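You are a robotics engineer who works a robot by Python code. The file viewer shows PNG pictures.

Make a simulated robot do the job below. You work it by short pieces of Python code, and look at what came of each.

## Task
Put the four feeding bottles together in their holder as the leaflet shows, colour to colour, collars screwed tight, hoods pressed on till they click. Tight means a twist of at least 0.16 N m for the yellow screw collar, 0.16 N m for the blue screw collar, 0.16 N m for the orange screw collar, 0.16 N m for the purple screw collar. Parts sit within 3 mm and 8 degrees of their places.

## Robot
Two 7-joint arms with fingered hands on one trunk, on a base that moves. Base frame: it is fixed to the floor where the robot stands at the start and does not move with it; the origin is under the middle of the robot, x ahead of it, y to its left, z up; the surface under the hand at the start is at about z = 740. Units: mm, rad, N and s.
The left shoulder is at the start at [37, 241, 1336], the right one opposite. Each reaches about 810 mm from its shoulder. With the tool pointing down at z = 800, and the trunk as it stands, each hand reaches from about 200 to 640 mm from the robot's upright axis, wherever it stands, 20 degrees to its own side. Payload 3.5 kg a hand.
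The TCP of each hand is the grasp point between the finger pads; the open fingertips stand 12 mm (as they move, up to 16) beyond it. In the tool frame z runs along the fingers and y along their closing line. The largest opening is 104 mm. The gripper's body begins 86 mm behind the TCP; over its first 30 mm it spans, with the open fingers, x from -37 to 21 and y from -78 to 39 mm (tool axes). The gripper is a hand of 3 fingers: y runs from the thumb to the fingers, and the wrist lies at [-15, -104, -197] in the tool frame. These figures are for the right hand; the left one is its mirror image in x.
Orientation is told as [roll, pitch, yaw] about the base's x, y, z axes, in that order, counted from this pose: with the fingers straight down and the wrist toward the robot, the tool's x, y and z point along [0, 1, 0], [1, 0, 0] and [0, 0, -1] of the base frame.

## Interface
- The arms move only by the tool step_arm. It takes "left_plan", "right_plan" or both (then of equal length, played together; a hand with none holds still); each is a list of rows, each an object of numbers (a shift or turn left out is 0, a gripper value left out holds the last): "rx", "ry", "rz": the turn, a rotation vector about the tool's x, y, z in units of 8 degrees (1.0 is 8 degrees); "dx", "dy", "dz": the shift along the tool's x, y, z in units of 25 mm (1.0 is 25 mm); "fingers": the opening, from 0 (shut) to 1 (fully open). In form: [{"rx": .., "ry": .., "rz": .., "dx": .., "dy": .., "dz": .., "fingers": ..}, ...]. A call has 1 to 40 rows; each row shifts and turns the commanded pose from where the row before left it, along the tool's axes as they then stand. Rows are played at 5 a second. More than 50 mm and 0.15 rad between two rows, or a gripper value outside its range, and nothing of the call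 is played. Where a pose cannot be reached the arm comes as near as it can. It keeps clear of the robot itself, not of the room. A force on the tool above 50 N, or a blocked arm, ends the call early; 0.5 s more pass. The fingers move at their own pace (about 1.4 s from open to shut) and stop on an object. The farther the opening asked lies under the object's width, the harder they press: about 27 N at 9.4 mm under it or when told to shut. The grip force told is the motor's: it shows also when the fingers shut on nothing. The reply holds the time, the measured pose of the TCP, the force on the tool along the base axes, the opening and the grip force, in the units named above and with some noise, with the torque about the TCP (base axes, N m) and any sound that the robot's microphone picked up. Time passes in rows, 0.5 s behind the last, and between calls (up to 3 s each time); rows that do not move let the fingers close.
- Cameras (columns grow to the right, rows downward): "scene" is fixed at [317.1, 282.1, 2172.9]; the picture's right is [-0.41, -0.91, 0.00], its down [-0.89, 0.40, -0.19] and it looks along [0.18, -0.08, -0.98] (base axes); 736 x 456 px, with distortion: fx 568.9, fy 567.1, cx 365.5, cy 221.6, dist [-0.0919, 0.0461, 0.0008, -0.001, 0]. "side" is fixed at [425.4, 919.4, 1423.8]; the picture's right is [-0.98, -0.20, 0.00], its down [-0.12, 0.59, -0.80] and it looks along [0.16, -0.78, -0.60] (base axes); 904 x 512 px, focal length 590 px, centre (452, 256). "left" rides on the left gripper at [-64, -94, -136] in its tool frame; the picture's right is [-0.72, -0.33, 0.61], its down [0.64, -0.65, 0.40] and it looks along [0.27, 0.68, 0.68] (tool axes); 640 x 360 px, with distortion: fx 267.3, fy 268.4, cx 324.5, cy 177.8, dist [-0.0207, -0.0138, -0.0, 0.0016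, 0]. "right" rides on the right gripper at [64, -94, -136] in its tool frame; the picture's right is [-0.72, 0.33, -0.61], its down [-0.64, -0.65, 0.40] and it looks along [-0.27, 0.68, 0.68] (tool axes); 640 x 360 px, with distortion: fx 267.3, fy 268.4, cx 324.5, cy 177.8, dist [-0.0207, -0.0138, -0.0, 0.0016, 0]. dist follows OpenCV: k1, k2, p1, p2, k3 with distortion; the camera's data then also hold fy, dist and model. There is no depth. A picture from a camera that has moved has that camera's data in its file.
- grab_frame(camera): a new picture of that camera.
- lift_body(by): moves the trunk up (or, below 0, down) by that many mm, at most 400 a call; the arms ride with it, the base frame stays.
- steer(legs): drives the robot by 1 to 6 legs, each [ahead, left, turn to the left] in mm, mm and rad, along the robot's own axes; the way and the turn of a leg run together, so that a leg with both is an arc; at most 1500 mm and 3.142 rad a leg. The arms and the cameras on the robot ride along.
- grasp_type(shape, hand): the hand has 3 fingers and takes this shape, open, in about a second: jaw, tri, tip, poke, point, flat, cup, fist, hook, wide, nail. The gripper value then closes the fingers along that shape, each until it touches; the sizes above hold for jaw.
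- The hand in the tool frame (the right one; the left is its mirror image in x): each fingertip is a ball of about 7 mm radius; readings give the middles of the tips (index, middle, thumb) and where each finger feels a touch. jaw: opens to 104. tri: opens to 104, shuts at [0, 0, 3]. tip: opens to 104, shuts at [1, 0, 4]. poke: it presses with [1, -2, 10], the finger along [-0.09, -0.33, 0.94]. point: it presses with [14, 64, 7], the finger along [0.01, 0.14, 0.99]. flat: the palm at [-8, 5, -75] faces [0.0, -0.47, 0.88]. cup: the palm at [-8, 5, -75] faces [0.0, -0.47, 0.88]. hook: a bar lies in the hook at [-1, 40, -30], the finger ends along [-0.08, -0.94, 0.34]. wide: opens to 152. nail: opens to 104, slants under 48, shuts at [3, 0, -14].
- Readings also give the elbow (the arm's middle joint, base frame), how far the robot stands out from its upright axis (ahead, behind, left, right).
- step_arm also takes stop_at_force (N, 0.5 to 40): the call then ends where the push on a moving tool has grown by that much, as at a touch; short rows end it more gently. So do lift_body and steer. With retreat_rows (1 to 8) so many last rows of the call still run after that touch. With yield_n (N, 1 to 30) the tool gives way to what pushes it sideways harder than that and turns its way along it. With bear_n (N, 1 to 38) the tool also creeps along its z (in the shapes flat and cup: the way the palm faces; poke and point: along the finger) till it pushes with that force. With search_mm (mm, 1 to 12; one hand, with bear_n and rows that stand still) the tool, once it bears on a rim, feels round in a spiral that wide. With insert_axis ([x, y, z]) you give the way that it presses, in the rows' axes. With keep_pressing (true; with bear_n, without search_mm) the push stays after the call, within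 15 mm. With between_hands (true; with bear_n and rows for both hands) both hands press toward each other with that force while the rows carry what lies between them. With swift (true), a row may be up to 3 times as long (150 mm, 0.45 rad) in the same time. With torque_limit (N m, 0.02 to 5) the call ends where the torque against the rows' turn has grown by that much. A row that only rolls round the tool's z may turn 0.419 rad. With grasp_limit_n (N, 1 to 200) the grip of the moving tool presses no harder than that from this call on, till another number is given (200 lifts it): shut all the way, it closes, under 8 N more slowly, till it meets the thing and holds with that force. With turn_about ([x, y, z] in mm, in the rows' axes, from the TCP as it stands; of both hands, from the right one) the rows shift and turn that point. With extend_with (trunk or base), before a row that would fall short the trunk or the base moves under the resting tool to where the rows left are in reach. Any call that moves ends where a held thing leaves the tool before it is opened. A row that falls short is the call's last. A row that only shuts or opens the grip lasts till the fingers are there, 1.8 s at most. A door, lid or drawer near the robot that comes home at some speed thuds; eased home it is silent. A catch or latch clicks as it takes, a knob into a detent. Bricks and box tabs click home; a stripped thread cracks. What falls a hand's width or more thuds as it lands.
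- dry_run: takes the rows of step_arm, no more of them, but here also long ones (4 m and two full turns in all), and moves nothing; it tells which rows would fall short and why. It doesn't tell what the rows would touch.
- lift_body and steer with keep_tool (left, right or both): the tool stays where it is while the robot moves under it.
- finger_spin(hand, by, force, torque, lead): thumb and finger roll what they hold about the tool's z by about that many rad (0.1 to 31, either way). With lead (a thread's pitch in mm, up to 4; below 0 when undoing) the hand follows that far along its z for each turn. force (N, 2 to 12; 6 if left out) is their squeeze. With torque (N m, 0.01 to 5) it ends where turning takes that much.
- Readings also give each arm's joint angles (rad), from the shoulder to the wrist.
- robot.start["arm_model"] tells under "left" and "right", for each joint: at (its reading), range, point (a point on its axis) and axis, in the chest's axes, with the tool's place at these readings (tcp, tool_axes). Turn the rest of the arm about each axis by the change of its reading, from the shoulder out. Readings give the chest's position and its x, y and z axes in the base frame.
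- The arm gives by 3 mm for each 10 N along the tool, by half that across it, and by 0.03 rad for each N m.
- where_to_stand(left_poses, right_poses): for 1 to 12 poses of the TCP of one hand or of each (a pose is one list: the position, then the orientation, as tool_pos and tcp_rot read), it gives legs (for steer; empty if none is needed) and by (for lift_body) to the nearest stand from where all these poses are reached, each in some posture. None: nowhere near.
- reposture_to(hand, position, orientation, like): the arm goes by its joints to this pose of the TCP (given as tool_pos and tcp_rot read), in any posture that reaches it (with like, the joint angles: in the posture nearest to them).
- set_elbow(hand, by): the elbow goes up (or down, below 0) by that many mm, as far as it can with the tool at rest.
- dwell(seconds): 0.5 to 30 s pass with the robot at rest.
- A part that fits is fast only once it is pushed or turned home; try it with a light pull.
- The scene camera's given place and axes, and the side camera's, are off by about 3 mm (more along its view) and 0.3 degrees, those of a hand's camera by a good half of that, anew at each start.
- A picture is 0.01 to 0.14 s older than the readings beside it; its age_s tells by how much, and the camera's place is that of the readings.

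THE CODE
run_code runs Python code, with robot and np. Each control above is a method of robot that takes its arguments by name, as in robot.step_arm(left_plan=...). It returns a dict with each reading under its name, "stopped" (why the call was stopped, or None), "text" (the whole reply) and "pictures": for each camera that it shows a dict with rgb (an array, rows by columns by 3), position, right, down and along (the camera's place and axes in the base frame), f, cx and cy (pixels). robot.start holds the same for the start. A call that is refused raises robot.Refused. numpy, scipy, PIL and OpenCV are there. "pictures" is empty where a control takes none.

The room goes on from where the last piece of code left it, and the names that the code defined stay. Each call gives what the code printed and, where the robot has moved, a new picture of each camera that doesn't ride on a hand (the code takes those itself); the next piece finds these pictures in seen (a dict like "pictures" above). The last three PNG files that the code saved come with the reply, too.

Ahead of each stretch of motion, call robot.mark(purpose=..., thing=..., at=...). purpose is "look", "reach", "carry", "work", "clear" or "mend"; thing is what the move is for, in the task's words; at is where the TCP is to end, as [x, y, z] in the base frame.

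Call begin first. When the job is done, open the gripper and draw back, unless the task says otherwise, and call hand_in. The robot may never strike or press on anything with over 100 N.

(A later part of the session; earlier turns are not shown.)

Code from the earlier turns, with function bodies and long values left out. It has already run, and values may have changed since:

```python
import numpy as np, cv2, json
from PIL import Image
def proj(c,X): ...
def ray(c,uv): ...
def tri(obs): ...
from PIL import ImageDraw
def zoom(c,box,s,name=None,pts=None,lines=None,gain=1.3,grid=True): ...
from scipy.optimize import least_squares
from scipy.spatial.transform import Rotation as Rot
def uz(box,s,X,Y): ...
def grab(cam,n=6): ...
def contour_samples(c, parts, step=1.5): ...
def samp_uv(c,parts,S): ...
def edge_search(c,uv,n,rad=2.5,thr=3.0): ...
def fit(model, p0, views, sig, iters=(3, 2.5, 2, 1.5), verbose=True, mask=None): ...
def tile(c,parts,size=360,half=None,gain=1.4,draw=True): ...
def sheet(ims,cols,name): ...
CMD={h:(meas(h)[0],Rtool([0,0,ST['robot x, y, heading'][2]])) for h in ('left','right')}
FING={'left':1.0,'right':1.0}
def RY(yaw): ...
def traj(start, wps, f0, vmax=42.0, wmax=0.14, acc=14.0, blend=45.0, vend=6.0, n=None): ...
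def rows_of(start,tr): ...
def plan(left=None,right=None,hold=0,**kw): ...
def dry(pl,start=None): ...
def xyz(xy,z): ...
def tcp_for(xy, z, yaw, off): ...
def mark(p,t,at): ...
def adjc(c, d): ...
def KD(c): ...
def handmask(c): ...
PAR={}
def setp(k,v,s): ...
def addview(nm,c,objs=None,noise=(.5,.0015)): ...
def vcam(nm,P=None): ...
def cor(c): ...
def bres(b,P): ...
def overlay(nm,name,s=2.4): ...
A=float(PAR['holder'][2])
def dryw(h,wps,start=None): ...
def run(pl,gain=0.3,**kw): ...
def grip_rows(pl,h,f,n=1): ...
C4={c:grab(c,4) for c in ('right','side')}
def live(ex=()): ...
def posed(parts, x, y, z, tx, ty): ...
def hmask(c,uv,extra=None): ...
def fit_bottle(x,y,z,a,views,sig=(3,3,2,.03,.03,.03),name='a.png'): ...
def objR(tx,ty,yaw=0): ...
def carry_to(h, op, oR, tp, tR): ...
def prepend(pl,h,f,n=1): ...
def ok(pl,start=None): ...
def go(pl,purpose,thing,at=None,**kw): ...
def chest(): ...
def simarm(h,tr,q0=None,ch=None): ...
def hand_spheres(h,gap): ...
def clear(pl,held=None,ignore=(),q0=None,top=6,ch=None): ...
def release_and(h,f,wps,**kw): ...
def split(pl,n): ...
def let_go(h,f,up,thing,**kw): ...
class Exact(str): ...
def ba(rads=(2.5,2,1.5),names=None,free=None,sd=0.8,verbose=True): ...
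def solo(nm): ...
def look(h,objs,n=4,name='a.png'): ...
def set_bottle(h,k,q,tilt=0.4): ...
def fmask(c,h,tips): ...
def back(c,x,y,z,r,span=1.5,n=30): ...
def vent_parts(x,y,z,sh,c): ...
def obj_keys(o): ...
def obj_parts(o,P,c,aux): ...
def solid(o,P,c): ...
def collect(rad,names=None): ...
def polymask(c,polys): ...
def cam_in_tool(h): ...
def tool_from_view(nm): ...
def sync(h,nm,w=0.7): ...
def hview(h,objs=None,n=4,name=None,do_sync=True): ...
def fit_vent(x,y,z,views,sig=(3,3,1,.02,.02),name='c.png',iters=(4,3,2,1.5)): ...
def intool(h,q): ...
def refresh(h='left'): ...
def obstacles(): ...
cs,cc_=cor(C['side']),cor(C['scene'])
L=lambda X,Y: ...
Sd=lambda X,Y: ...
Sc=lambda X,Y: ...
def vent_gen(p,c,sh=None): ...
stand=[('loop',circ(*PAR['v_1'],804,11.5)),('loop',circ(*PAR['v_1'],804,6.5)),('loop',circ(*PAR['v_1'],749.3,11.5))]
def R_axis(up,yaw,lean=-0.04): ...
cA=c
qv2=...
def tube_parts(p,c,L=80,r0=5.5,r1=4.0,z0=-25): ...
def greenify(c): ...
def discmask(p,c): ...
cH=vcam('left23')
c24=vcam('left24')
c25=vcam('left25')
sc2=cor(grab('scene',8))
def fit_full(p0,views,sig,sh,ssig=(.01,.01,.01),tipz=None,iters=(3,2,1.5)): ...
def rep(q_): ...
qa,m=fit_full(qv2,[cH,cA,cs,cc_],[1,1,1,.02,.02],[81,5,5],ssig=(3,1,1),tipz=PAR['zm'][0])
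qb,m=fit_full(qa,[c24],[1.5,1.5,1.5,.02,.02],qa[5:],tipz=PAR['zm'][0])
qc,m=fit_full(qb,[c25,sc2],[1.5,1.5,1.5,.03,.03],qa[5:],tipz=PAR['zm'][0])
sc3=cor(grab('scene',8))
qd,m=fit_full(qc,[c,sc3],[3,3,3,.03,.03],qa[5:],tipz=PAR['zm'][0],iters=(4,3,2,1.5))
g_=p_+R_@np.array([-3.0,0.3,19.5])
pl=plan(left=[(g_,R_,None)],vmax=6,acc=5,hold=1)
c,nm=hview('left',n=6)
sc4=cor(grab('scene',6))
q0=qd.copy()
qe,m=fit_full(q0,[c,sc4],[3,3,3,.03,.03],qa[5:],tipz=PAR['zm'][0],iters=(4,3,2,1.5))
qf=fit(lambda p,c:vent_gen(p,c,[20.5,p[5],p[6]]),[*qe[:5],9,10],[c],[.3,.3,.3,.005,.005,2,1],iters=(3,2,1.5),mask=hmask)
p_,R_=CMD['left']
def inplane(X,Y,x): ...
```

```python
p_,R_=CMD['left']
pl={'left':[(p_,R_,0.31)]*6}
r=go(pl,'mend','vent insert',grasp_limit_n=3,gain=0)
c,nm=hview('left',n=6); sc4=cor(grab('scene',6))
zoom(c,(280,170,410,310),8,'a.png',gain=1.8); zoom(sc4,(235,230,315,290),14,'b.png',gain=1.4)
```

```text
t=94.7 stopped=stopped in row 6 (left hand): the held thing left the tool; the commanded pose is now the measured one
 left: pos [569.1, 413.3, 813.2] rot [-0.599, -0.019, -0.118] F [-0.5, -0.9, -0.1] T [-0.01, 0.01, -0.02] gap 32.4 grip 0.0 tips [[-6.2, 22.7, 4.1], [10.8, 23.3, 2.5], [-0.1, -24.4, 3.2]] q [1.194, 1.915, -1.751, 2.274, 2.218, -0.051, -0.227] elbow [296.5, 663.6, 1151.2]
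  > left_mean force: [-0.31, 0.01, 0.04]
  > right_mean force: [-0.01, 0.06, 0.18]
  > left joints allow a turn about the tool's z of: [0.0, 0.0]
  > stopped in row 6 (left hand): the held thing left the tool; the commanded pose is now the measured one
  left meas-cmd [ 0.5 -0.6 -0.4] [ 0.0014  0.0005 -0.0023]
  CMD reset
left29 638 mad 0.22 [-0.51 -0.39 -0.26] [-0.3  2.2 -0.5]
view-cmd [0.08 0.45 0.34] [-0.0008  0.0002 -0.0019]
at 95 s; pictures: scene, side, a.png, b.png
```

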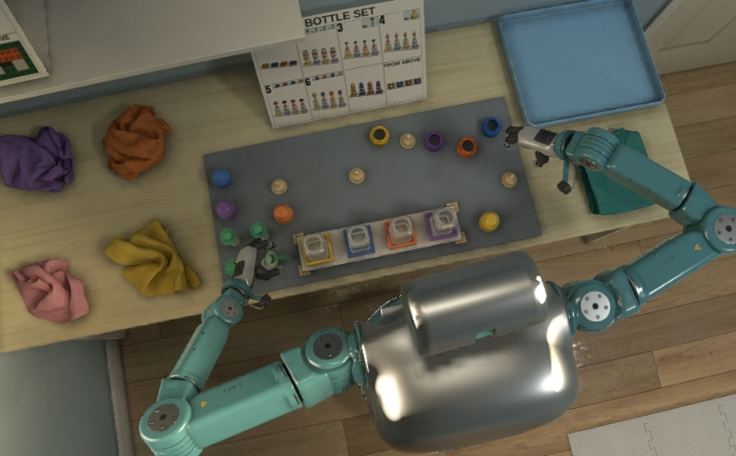

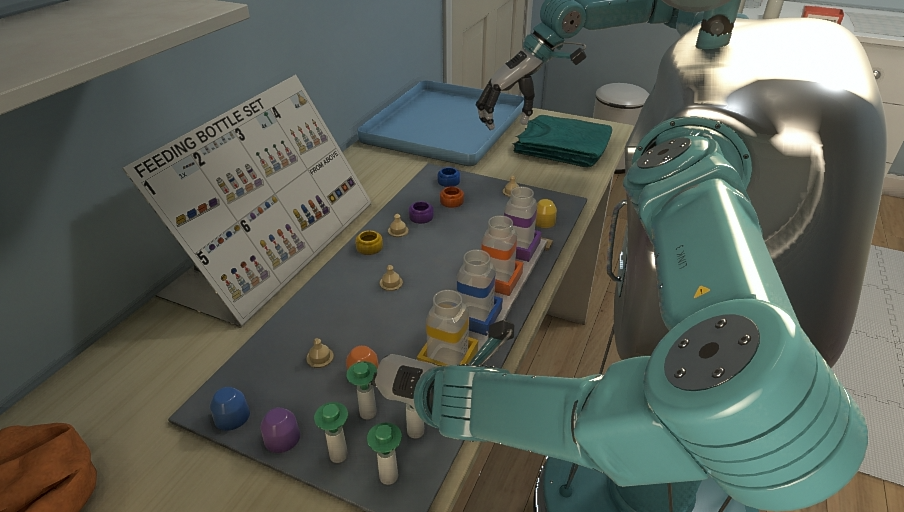

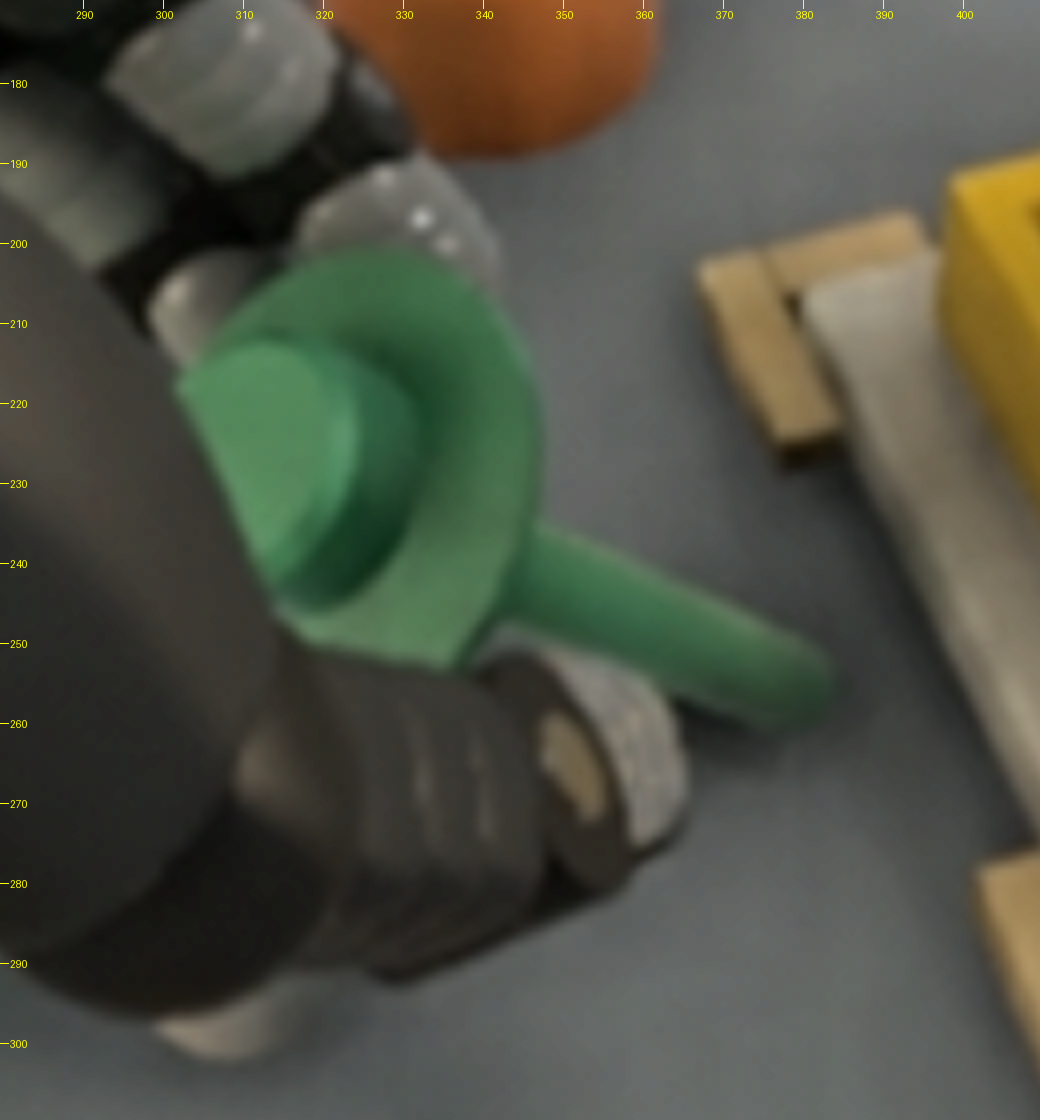

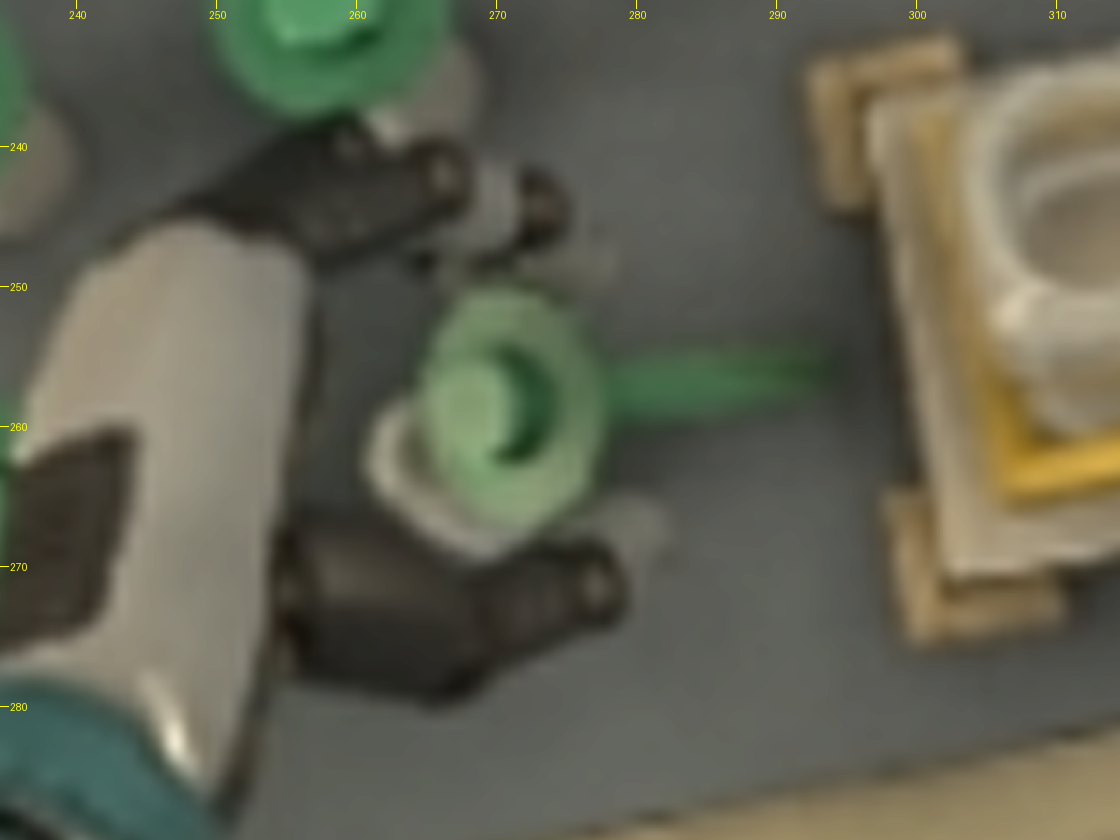

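```python
FING['left']=0.31
sc4['mask']=np.zeros((456,736),np.uint8)
L=lambda X,Y:(c,uz((280,170),8,X,Y)); Sc=lambda X,Y:(sc4,uz((235,230),14,X,Y))
D,r1=tri([L(345,465),Sc(513,407)]); T,r3=tri([L(795,683),Sc(815,375)]); ax=(D-T)/np.linalg.norm(D-T); th=np.arccos(ax[2]); print(D,r1,T,r3,np.linalg.norm(D-T),th)
q0=np.r_[D,ax[:2]/np.linalg.norm(ax[:2])*th]
qe,m=fit_full(q0,[c,sc4],[2,2,2,.03,.03],[80.4,5.3,5.3],tipz=PAR['zm'][0],iters=(3,2,1.5)); rep(qe)
sheet([tile(v,m(qe,v)+stand[:2],size=700,gain=1.7) for v in (c,sc4)],2,'a.png')
```

```text
[570.84501381 421.83933302 822.26224408] [0.7, 0.7] [567.40730896 377.73035788 754.4773646 ] [0.4, 0.4] 80.94571878408804 0.5782662190060386
[571.689 423.385 818.547   0.036   0.602  80.4     5.3     5.299] tool [ 5.39  1.45 -9.84] [-0.002  0.018  1.   ] tip [568.9 377.9 752.3] low [ -0.6  -1.6 805.3]
at 95 s; pictures: a.png
```

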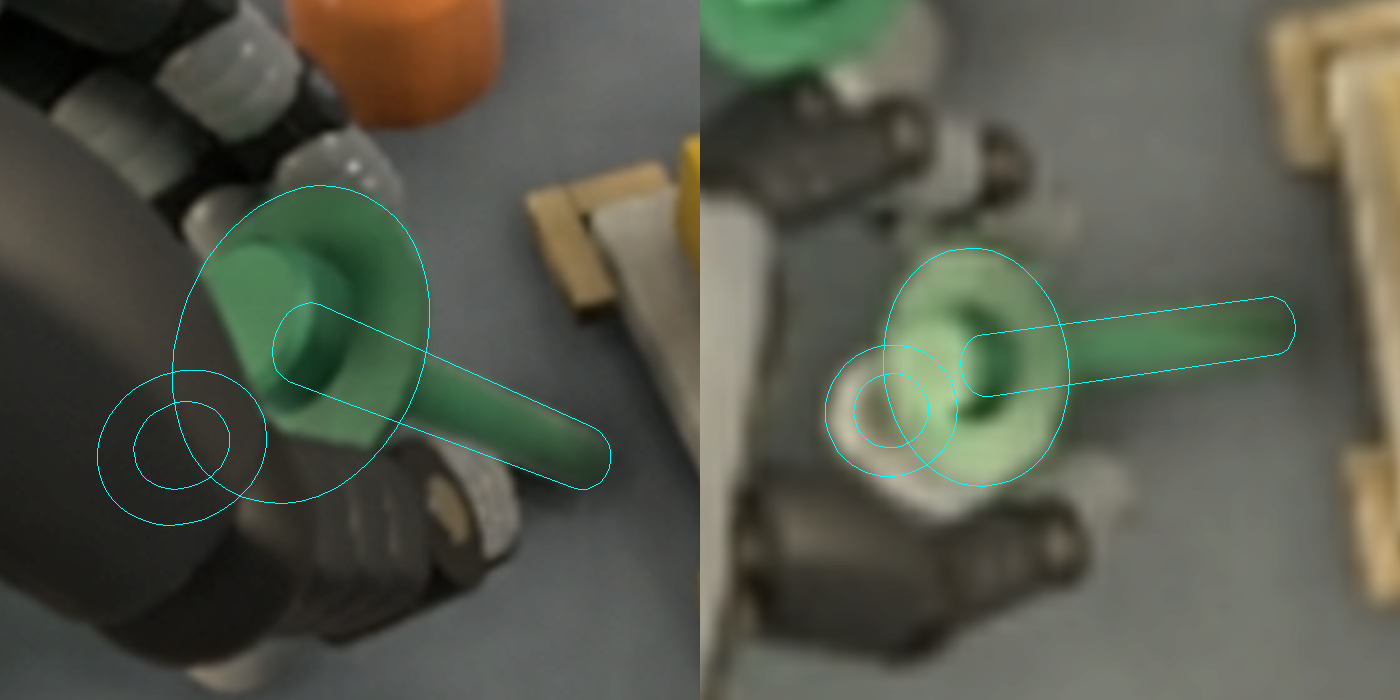

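```python
def rect_tool(c,pose,x,box=(-70,70,-110,25),s=7,gain=1.6):
    p_,R_=pose; ys=np.arange(box[0],box[1],1/s); zs=np.arange(box[2],box[3],1/s); Y,Z=np.meshgrid(ys,zs)
    X=p_+np.stack([np.full(Y.size,x),Y.ravel(),Z.ravel()],1)@R_.T; uv=proj(c,X).astype(np.float32)
    o=cv2.remap(c['rgb'],uv[:,0].reshape(Y.shape),uv[:,1].reshape(Y.shape),cv2.INTER_CUBIC); im=Image.fromarray(np.clip(o*gain,0,255).astype(np.uint8)); d=ImageDraw.Draw(im)
    for y in range(box[0],box[1],10): d.line([((y-box[0])*s,0),((y-box[0])*s,im.size[1])],fill=(255,255,0) if y==0 else (90,90,160)); d.text(((y-box[0])*s+2,2),str(y))
    for z in range(box[2],box[3],10): d.line([(0,(z-box[2])*s),(im.size[0],(z-box[2])*s)],fill=(255,255,0) if z==0 else (90,90,160)); d.text((2,(z-box[2])*s+2),str(z))
    return im
p_,R_=CMD['left']; print('view dir in tool',R_.T@(p_-sc4['position'])/np.linalg.norm(p_-sc4['position']))
rect_tool(sc4,CMD['left'],0).save('a.png')
ps=(np.array([637.3,2.8,930.8]),RY(.044)); cs4=cor(C4['side']); pr=(np.array([636.,3.3,830]),RY(.033)); print(pr[1].T@(pr[0]-cs4['position'])/np.linalg.norm(pr[0]-cs4['position']))
rect_tool(cs4,pr,0).save('b.png')
cl=vcam('left11'); pr=(np.array([542.,-214.8,914.8]),RY(.477)); print(pr[1].T@(pr[0]-cl['position'])/np.linalg.norm(pr[0]-cl['position']))
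cl=vcam('left8');rect_tool(cl,pr,0).save('c.png')
```

```text
view dir in tool [0.64920438 0.15179401 0.74531353]
[-0.82948394  0.16294073  0.5342347 ]
[-0.94416743 -0.17362925  0.28000133]
at 95 s; pictures: a.png, b.png, c.png
```

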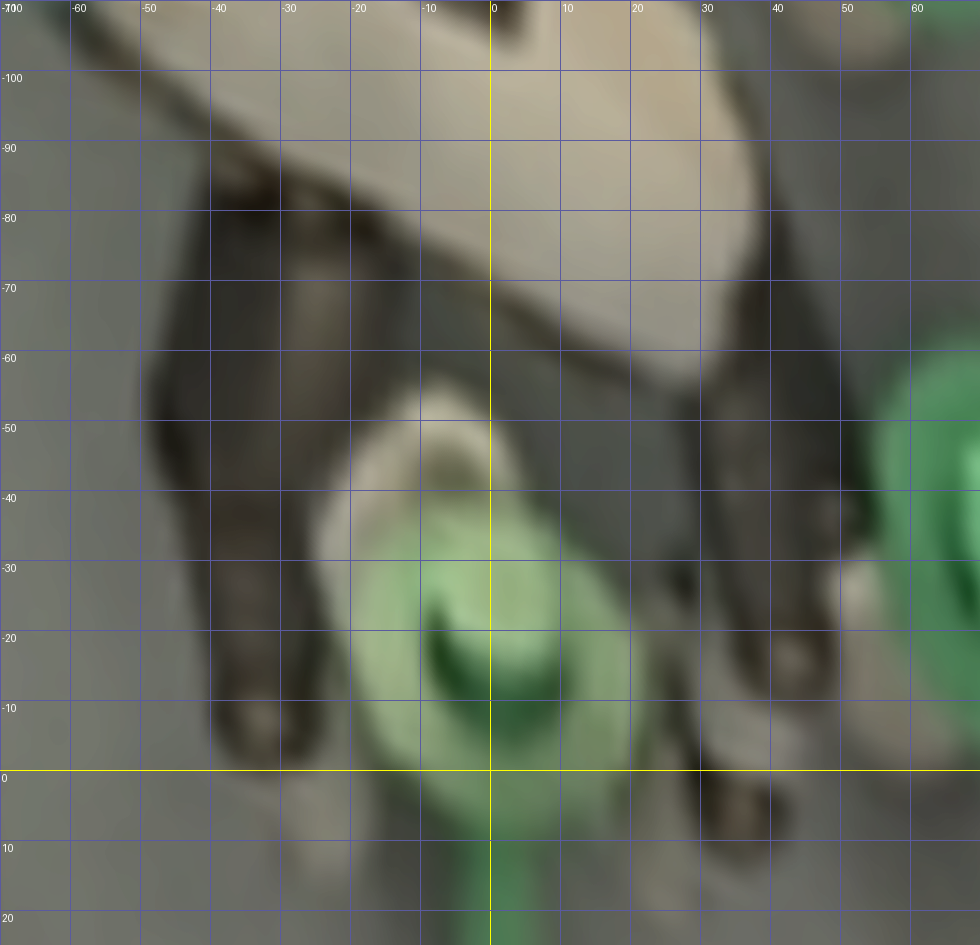

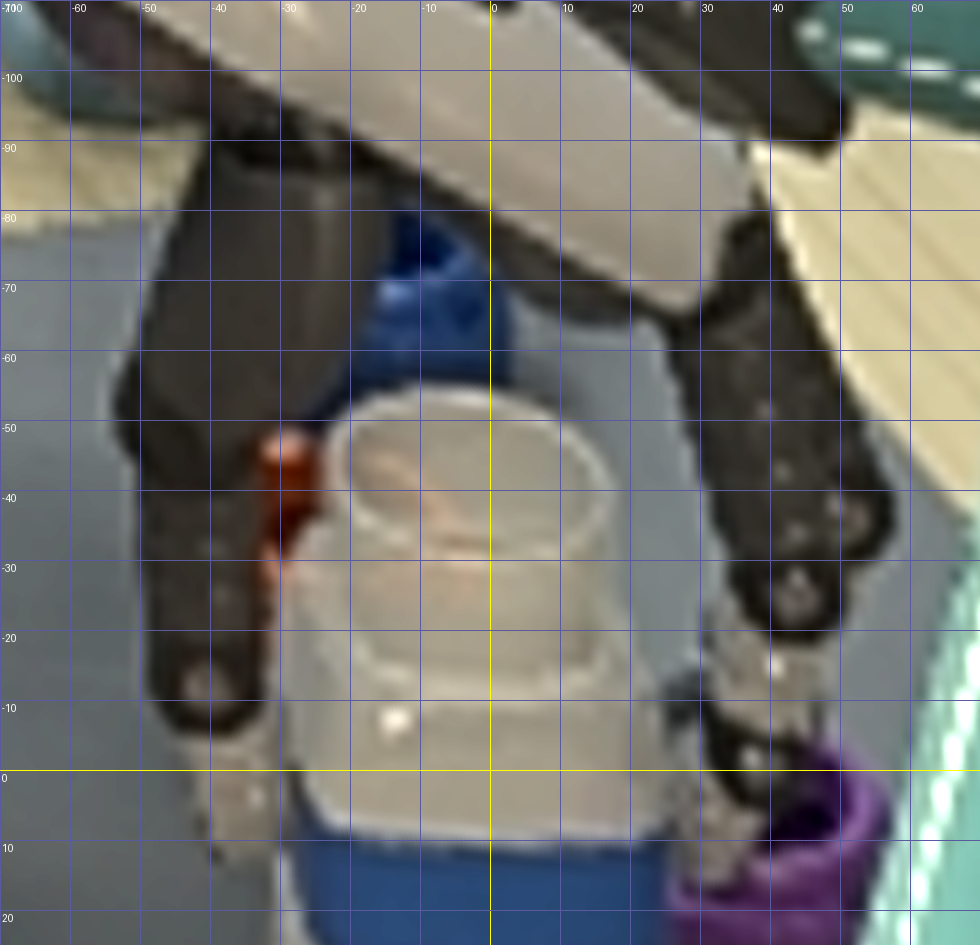

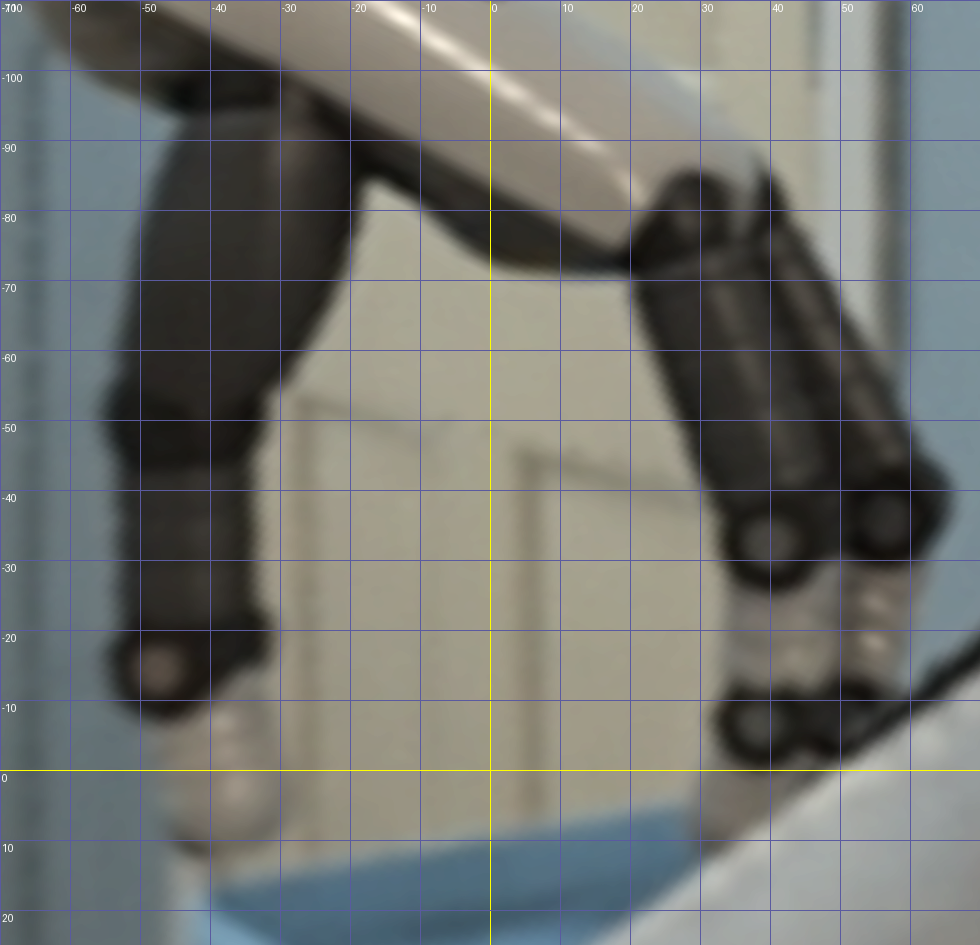

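```python
p_,R_=CMD['left']
d_=R_@np.array([3.0,-0.8,25])
pl={'left':[(p_+d_*t,R_,f) for t,f in [(.15,.31),(.35,.31),(.55,.31),(.75,.28),(.92,.25),(1,.23)]]}
r=go(pl,'mend','vent insert',stop_at_force=2.5,grasp_limit_n=5)
if not r['stopped']:
    p_,R_=CMD['left']
    r=go({'left':[(p_,R_,0.0)]*7},'mend','vent insert',grasp_limit_n=5,gain=0)
c,nm=hview('left',n=6); sc4=cor(grab('scene',6))
zoom(c,(250,150,410,310),7,'a.png',gain=1.8); rect_tool(sc4,CMD['left'],0,box=(-70,70,-80,70)).save('b.png')
```

```text
t=96.4 stopped=None
 left: pos [567.5, 401.4, 792.2] rot [-0.599, -0.019, -0.118] F [-0.1, 0.7, -0.5] T [-0.01, -0.02, -0.03] gap 25.4 grip 0.0 tips [[-6.0, 19.8, 4.3], [11.3, 19.9, 3.2], [-0.2, -19.9, 2.7]] q [1.138, 1.838, -1.775, 2.26, 2.197, 0.047, -0.232] elbow [319.9, 665.0, 1139.6]
  > left joints allow a turn about the tool's z of: [0.0, 0.0]
  left meas-cmd [ 0.1 -0.7  1.1] [ 0.0006 -0.0001  0.0013]
t=98.8 stopped=None
 left: pos [567.4, 401.5, 792.2] rot [-0.599, -0.019, -0.118] F [-0.7, -0.8, 0.0] T [0.01, 0.0, 0.0] gap 4.9 grip 4.2 tips [[-6.1, 9.4, 3.9], [10.9, 6.2, 2.8], [0.6, -10.1, 3.1]] q [1.138, 1.838, -1.775, 2.26, 2.197, 0.047, -0.232] elbow [319.9, 665.0, 1139.6]
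  > left_mean force: [0.13, -0.04, -0.09]
  > left_touch: [[-6.7, 19.7, -34.7], [6.3, 3.6, 2.8], [-1.0, -16.8, -35.2]]
  > right_mean force: [0.05, 0.06, -0.13]
  > left joints allow a turn about the tool's z of: [0.0, 0.0]
  left meas-cmd [-0.  -0.4  0.8] [ 0.0004 -0.0001  0.0009]
left30 589 mad 0.24 [-0.71  0.8  -0.21] [0.6 0.7 0.2]
view-cmd [-0.1  -0.14  0.08] [-0.0003 -0.0002 -0.0011]
at 99 s; pictures: scene, side, a.png, b.png
```

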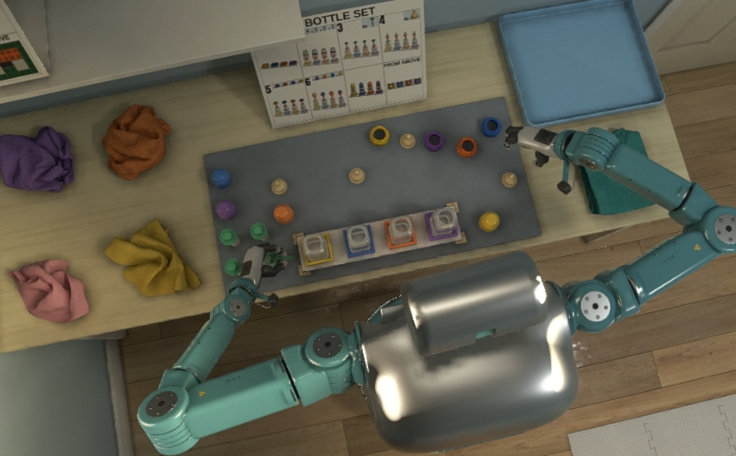

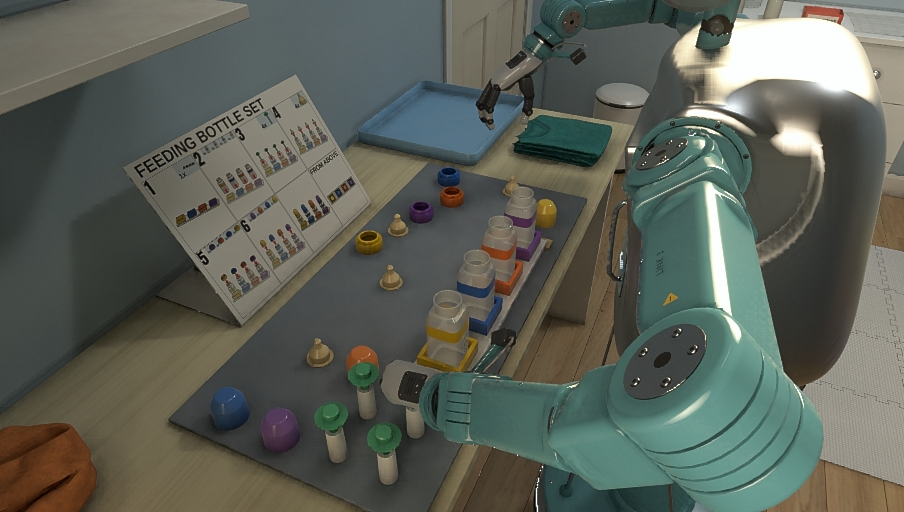

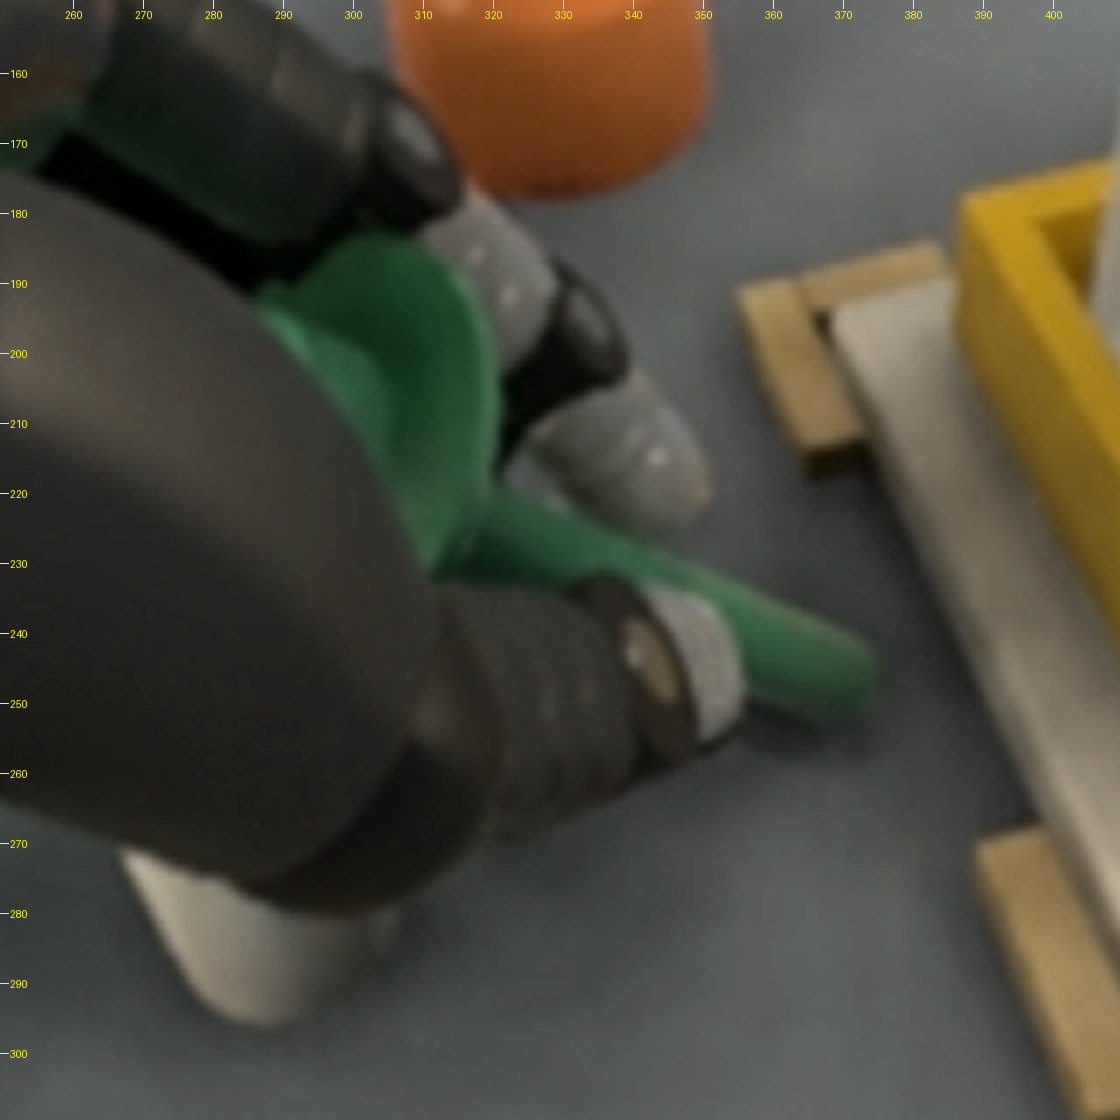

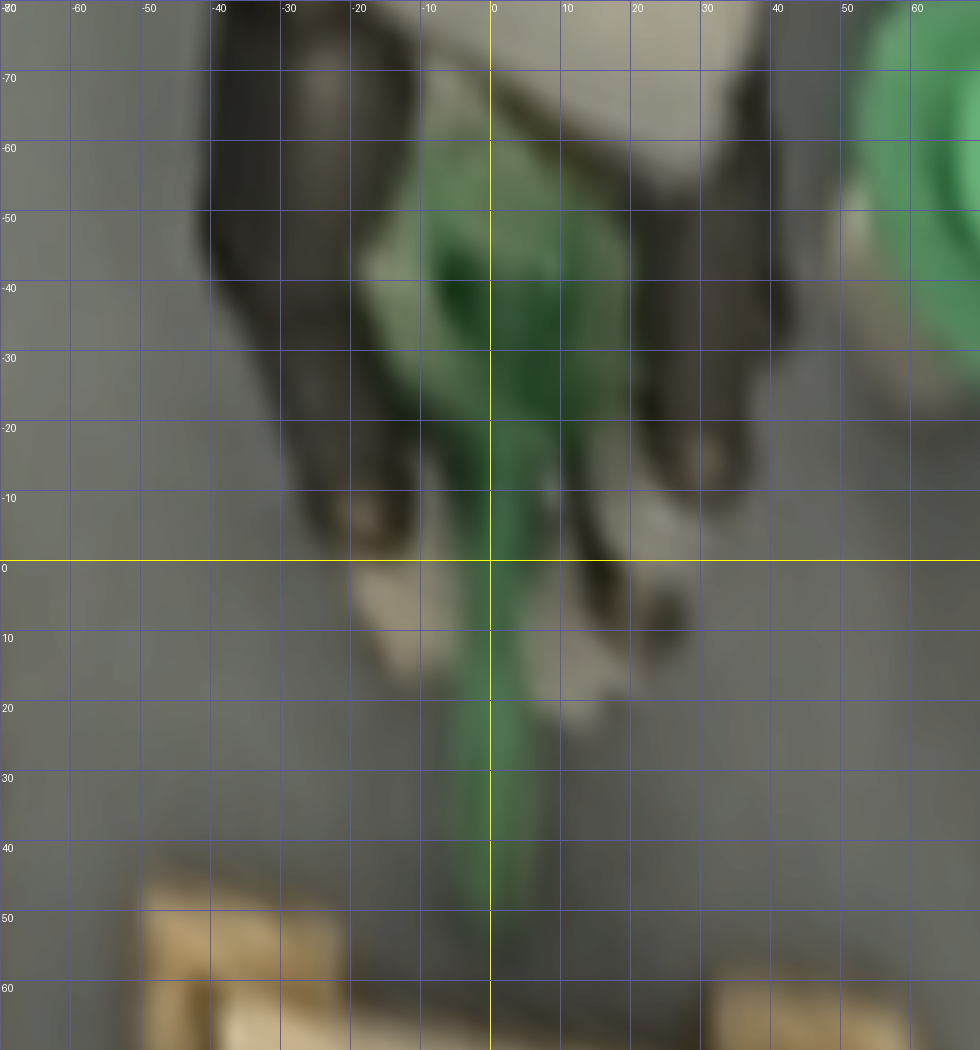

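```python
p_,R_=CMD['left']; FING['left']=0.0
yv2=A-1.0; Rv2=R_axis([0,0,1],yv2,lean=0.0)
tg=xyz(PAR['B_yellow'],942)-Rv2@np.array([2,0,0])
Rmid=R_axis([0.02,0.2,0.98],-0.45,lean=-0.02)
pl=plan(left=[(p_+[0,8,45],None),(p_+[-3,0,160],Rmid),(tg+[0,0,12],Rv2),(tg,None)],blend=[20,50,10],acc=7,vmax=28,wmax=0.1,hold=2)
clear(pl,held=(6,47,5),ignore=['v_1s'])
print(np.array([s_[0] for s_ in simarm('left',pl['left'])]).round(2))
print(ok(pl))
```

```text
left rows 21 ikerr 4.2 end q [ 0.31  2.03 -0.18  2.49  2.03 -0.55 -0.35] elbow [ 374.  625. 1241.] min elbow z 1144
    [('fing', 'v_0', 6, 0), ('held', 'A_yellow', 10, 18), ('fing', 'v_0s', 19, 0), ('palm', 'v_3', 20, 0), ('palm', 'v_0', 27, 0), ('tip', 'p_0', 34, 0)]
[[ 1.13  1.86 -1.74  2.28  2.21  0.03 -0.23]
 [ 1.09  1.9  -1.68  2.3   2.23 -0.   -0.22]
 [ 1.03  1.96 -1.56  2.33  2.24 -0.04 -0.21]
 [ 0.86  2.04 -1.35  2.39  2.23 -0.04 -0.18]
 [ 0.73  2.12 -1.18  2.44  2.22 -0.03 -0.16]
 [ 0.68  2.21 -1.06  2.49  2.22 -0.05 -0.15]
 [ 0.67  2.27 -0.97  2.51  2.21 -0.09 -0.15]
 [ 0.69  2.28 -0.9   2.51  2.21 -0.17 -0.17]
 [ 0.69  2.27 -0.83  2.51  2.2  -0.23 -0.2 ]
 [ 0.69  2.26 -0.77  2.51  2.19 -0.28 -0.22]
 [ 0.68  2.23 -0.7   2.51  2.17 -0.33 -0.25]
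 [ 0.65  2.19 -0.63  2.51  2.15 -0.38 -0.27]
 [ 0.61  2.16 -0.55  2.51  2.13 -0.42 -0.29]
 [ 0.56  2.12 -0.46  2.51  2.11 -0.46 -0.31]
 [ 0.5   2.08 -0.37  2.5   2.1  -0.51 -0.32]
 [ 0.44  2.05 -0.29  2.49  2.08 -0.55 -0.34]
 [ 0.39  2.03 -0.22  2.49  2.07 -0.57 -0.35]
 [ 0.33  2.03 -0.18  2.49  2.05 -0.56 -0.35]
 [ 0.31  2.03 -0.18  2.49  2.03 -0.55 -0.35]
 [ 0.31  2.03 -0.18  2.49  2.03 -0.55 -0.35]
 [ 0.31  2.03 -0.18  2.49  2.03 -0.55 -0.35]]
DRY: left hand would fall short: row 8 (row 8: joint 4 at its end (1 is at the shoulder); short by 8.0 mm and 0.052 rad; another posture of the arm reaches the last pose; with extend_with the robot looks for a place from which the rows are in reach)
False
at 99 s; pictures: scene, side
```

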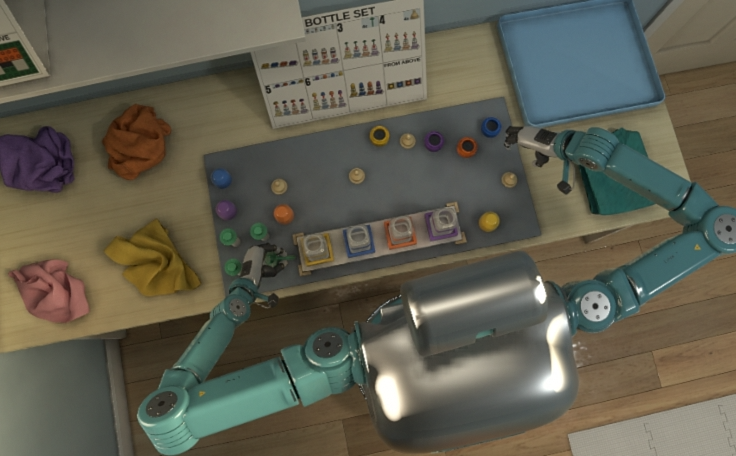

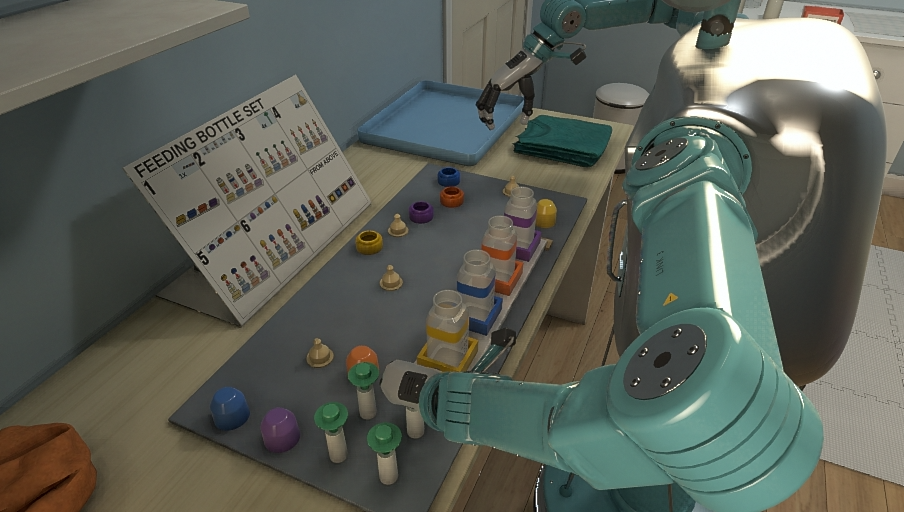

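```python
yv2=A-1.4; Rv2=R_axis([0,0,1],yv2,lean=0.0)
tg=xyz(PAR['B_yellow'],942)-Rv2@np.array([2,0,0])
Rm0=Rot.from_rotvec([0,0,-0.12]).as_matrix()@R_
Rmid=R_axis([0.02,0.15,0.98],-1.15,lean=-0.0)
pl=plan(left=[(p_+[0,10,60],Rm0),(p_+[10,10,160],Rmid),(tg+[0,0,12],Rv2),(tg,None)],blend=[20,50,10],acc=7,vmax=28,wmax=0.11,hold=2)
clear(pl,held=(6,47,5),ignore=['v_1s'])
sm=np.array([s_[0] for s_ in simarm('left',pl['left'])]); print(sm.round(2)[::2])
print(ok(pl))
```

```text
left rows 22 ikerr 0.2 end q [ 1.55  1.51 -1.22  2.33  2.01 -1.13 -0.64] elbow [ 410.  644. 1110.] min elbow z 1110
    [('fing', 'v_0', 5, 1), ('held', 'A_yellow', 10, 19), ('fing', 'v_0s', 19, 0), ('palm', 'v_3', 20, 0), ('palm', 'v_0', 27, 0), ('tip', 'p_0', 34, 0)]
[[ 1.17  1.87 -1.77  2.27  2.19 -0.   -0.23]
 [ 1.26  1.95 -1.71  2.28  2.21 -0.2  -0.23]
 [ 1.36  1.99 -1.62  2.27  2.22 -0.42 -0.33]
 [ 1.42  1.98 -1.55  2.26  2.21 -0.57 -0.44]
 [ 1.47  1.96 -1.47  2.25  2.21 -0.72 -0.55]
 [ 1.51  1.92 -1.39  2.24  2.2  -0.85 -0.64]
 [ 1.54  1.85 -1.31  2.25  2.18 -0.97 -0.69]
 [ 1.56  1.73 -1.25  2.29  2.13 -1.06 -0.69]
 [ 1.57  1.59 -1.21  2.32  2.07 -1.13 -0.65]
 [ 1.56  1.51 -1.21  2.33  2.03 -1.14 -0.63]
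 [ 1.55  1.51 -1.22  2.33  2.01 -1.13 -0.64]]
True
at 99 s; pictures: scene, side
```

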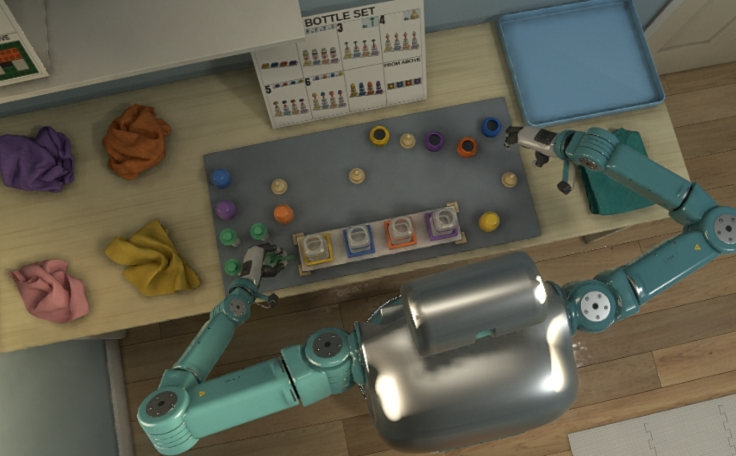

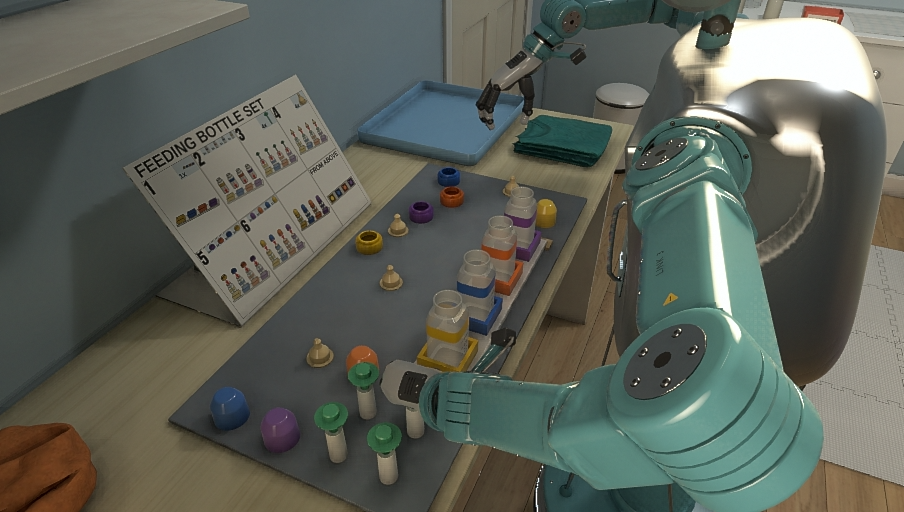

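```python
r=go(pl,'carry','vent insert',tg-[0,0,60])
c,nm=hview('left',n=6,name='b.png'); sc4=cor(grab('scene',4))
zoom(c,(250,150,430,330),6,'a.png',gain=1.6)
```

```text
t=103.3 stopped=None
 left: pos [552.8, 315.0, 941.6] rot [0.004, 0.0, -1.617] F [-0.4, -0.2, -0.3] T [-0.02, 0.02, 0.0] gap 3.4 grip 3.6 tips [[-6.1, 9.4, 3.9], [11.4, 6.8, 3.2], [0.6, -10.1, 3.1]] q [1.513, 1.506, -1.183, 2.337, 2.005, -1.127, -0.635] elbow [411.5, 642.9, 1111.4]
  > left_mean force: [0.4, -0.33, -0.15]
  > left_touch: [[-6.4, 19.8, -35.5], [7.0, 2.9, 2.5], [0.6, -17.4, -35.1]]
  > right_mean force: [-0.23, 0.41, 0.24]
  > left joints allow a turn about the tool's z of: [3.142, -0.349]
  left meas-cmd [-0.3  0.1 -0.4] [-0.0002 -0.004   0.0055]
left31 492 mad 0.19 [ 0.16 -0.16  0.34] [ 1.2 -0.6  0.4]
view-cmd [-0.29  0.53 -0.66] [ 0.0002 -0.0022  0.0016]
at 103 s; pictures: scene, side, b.png, a.png
```

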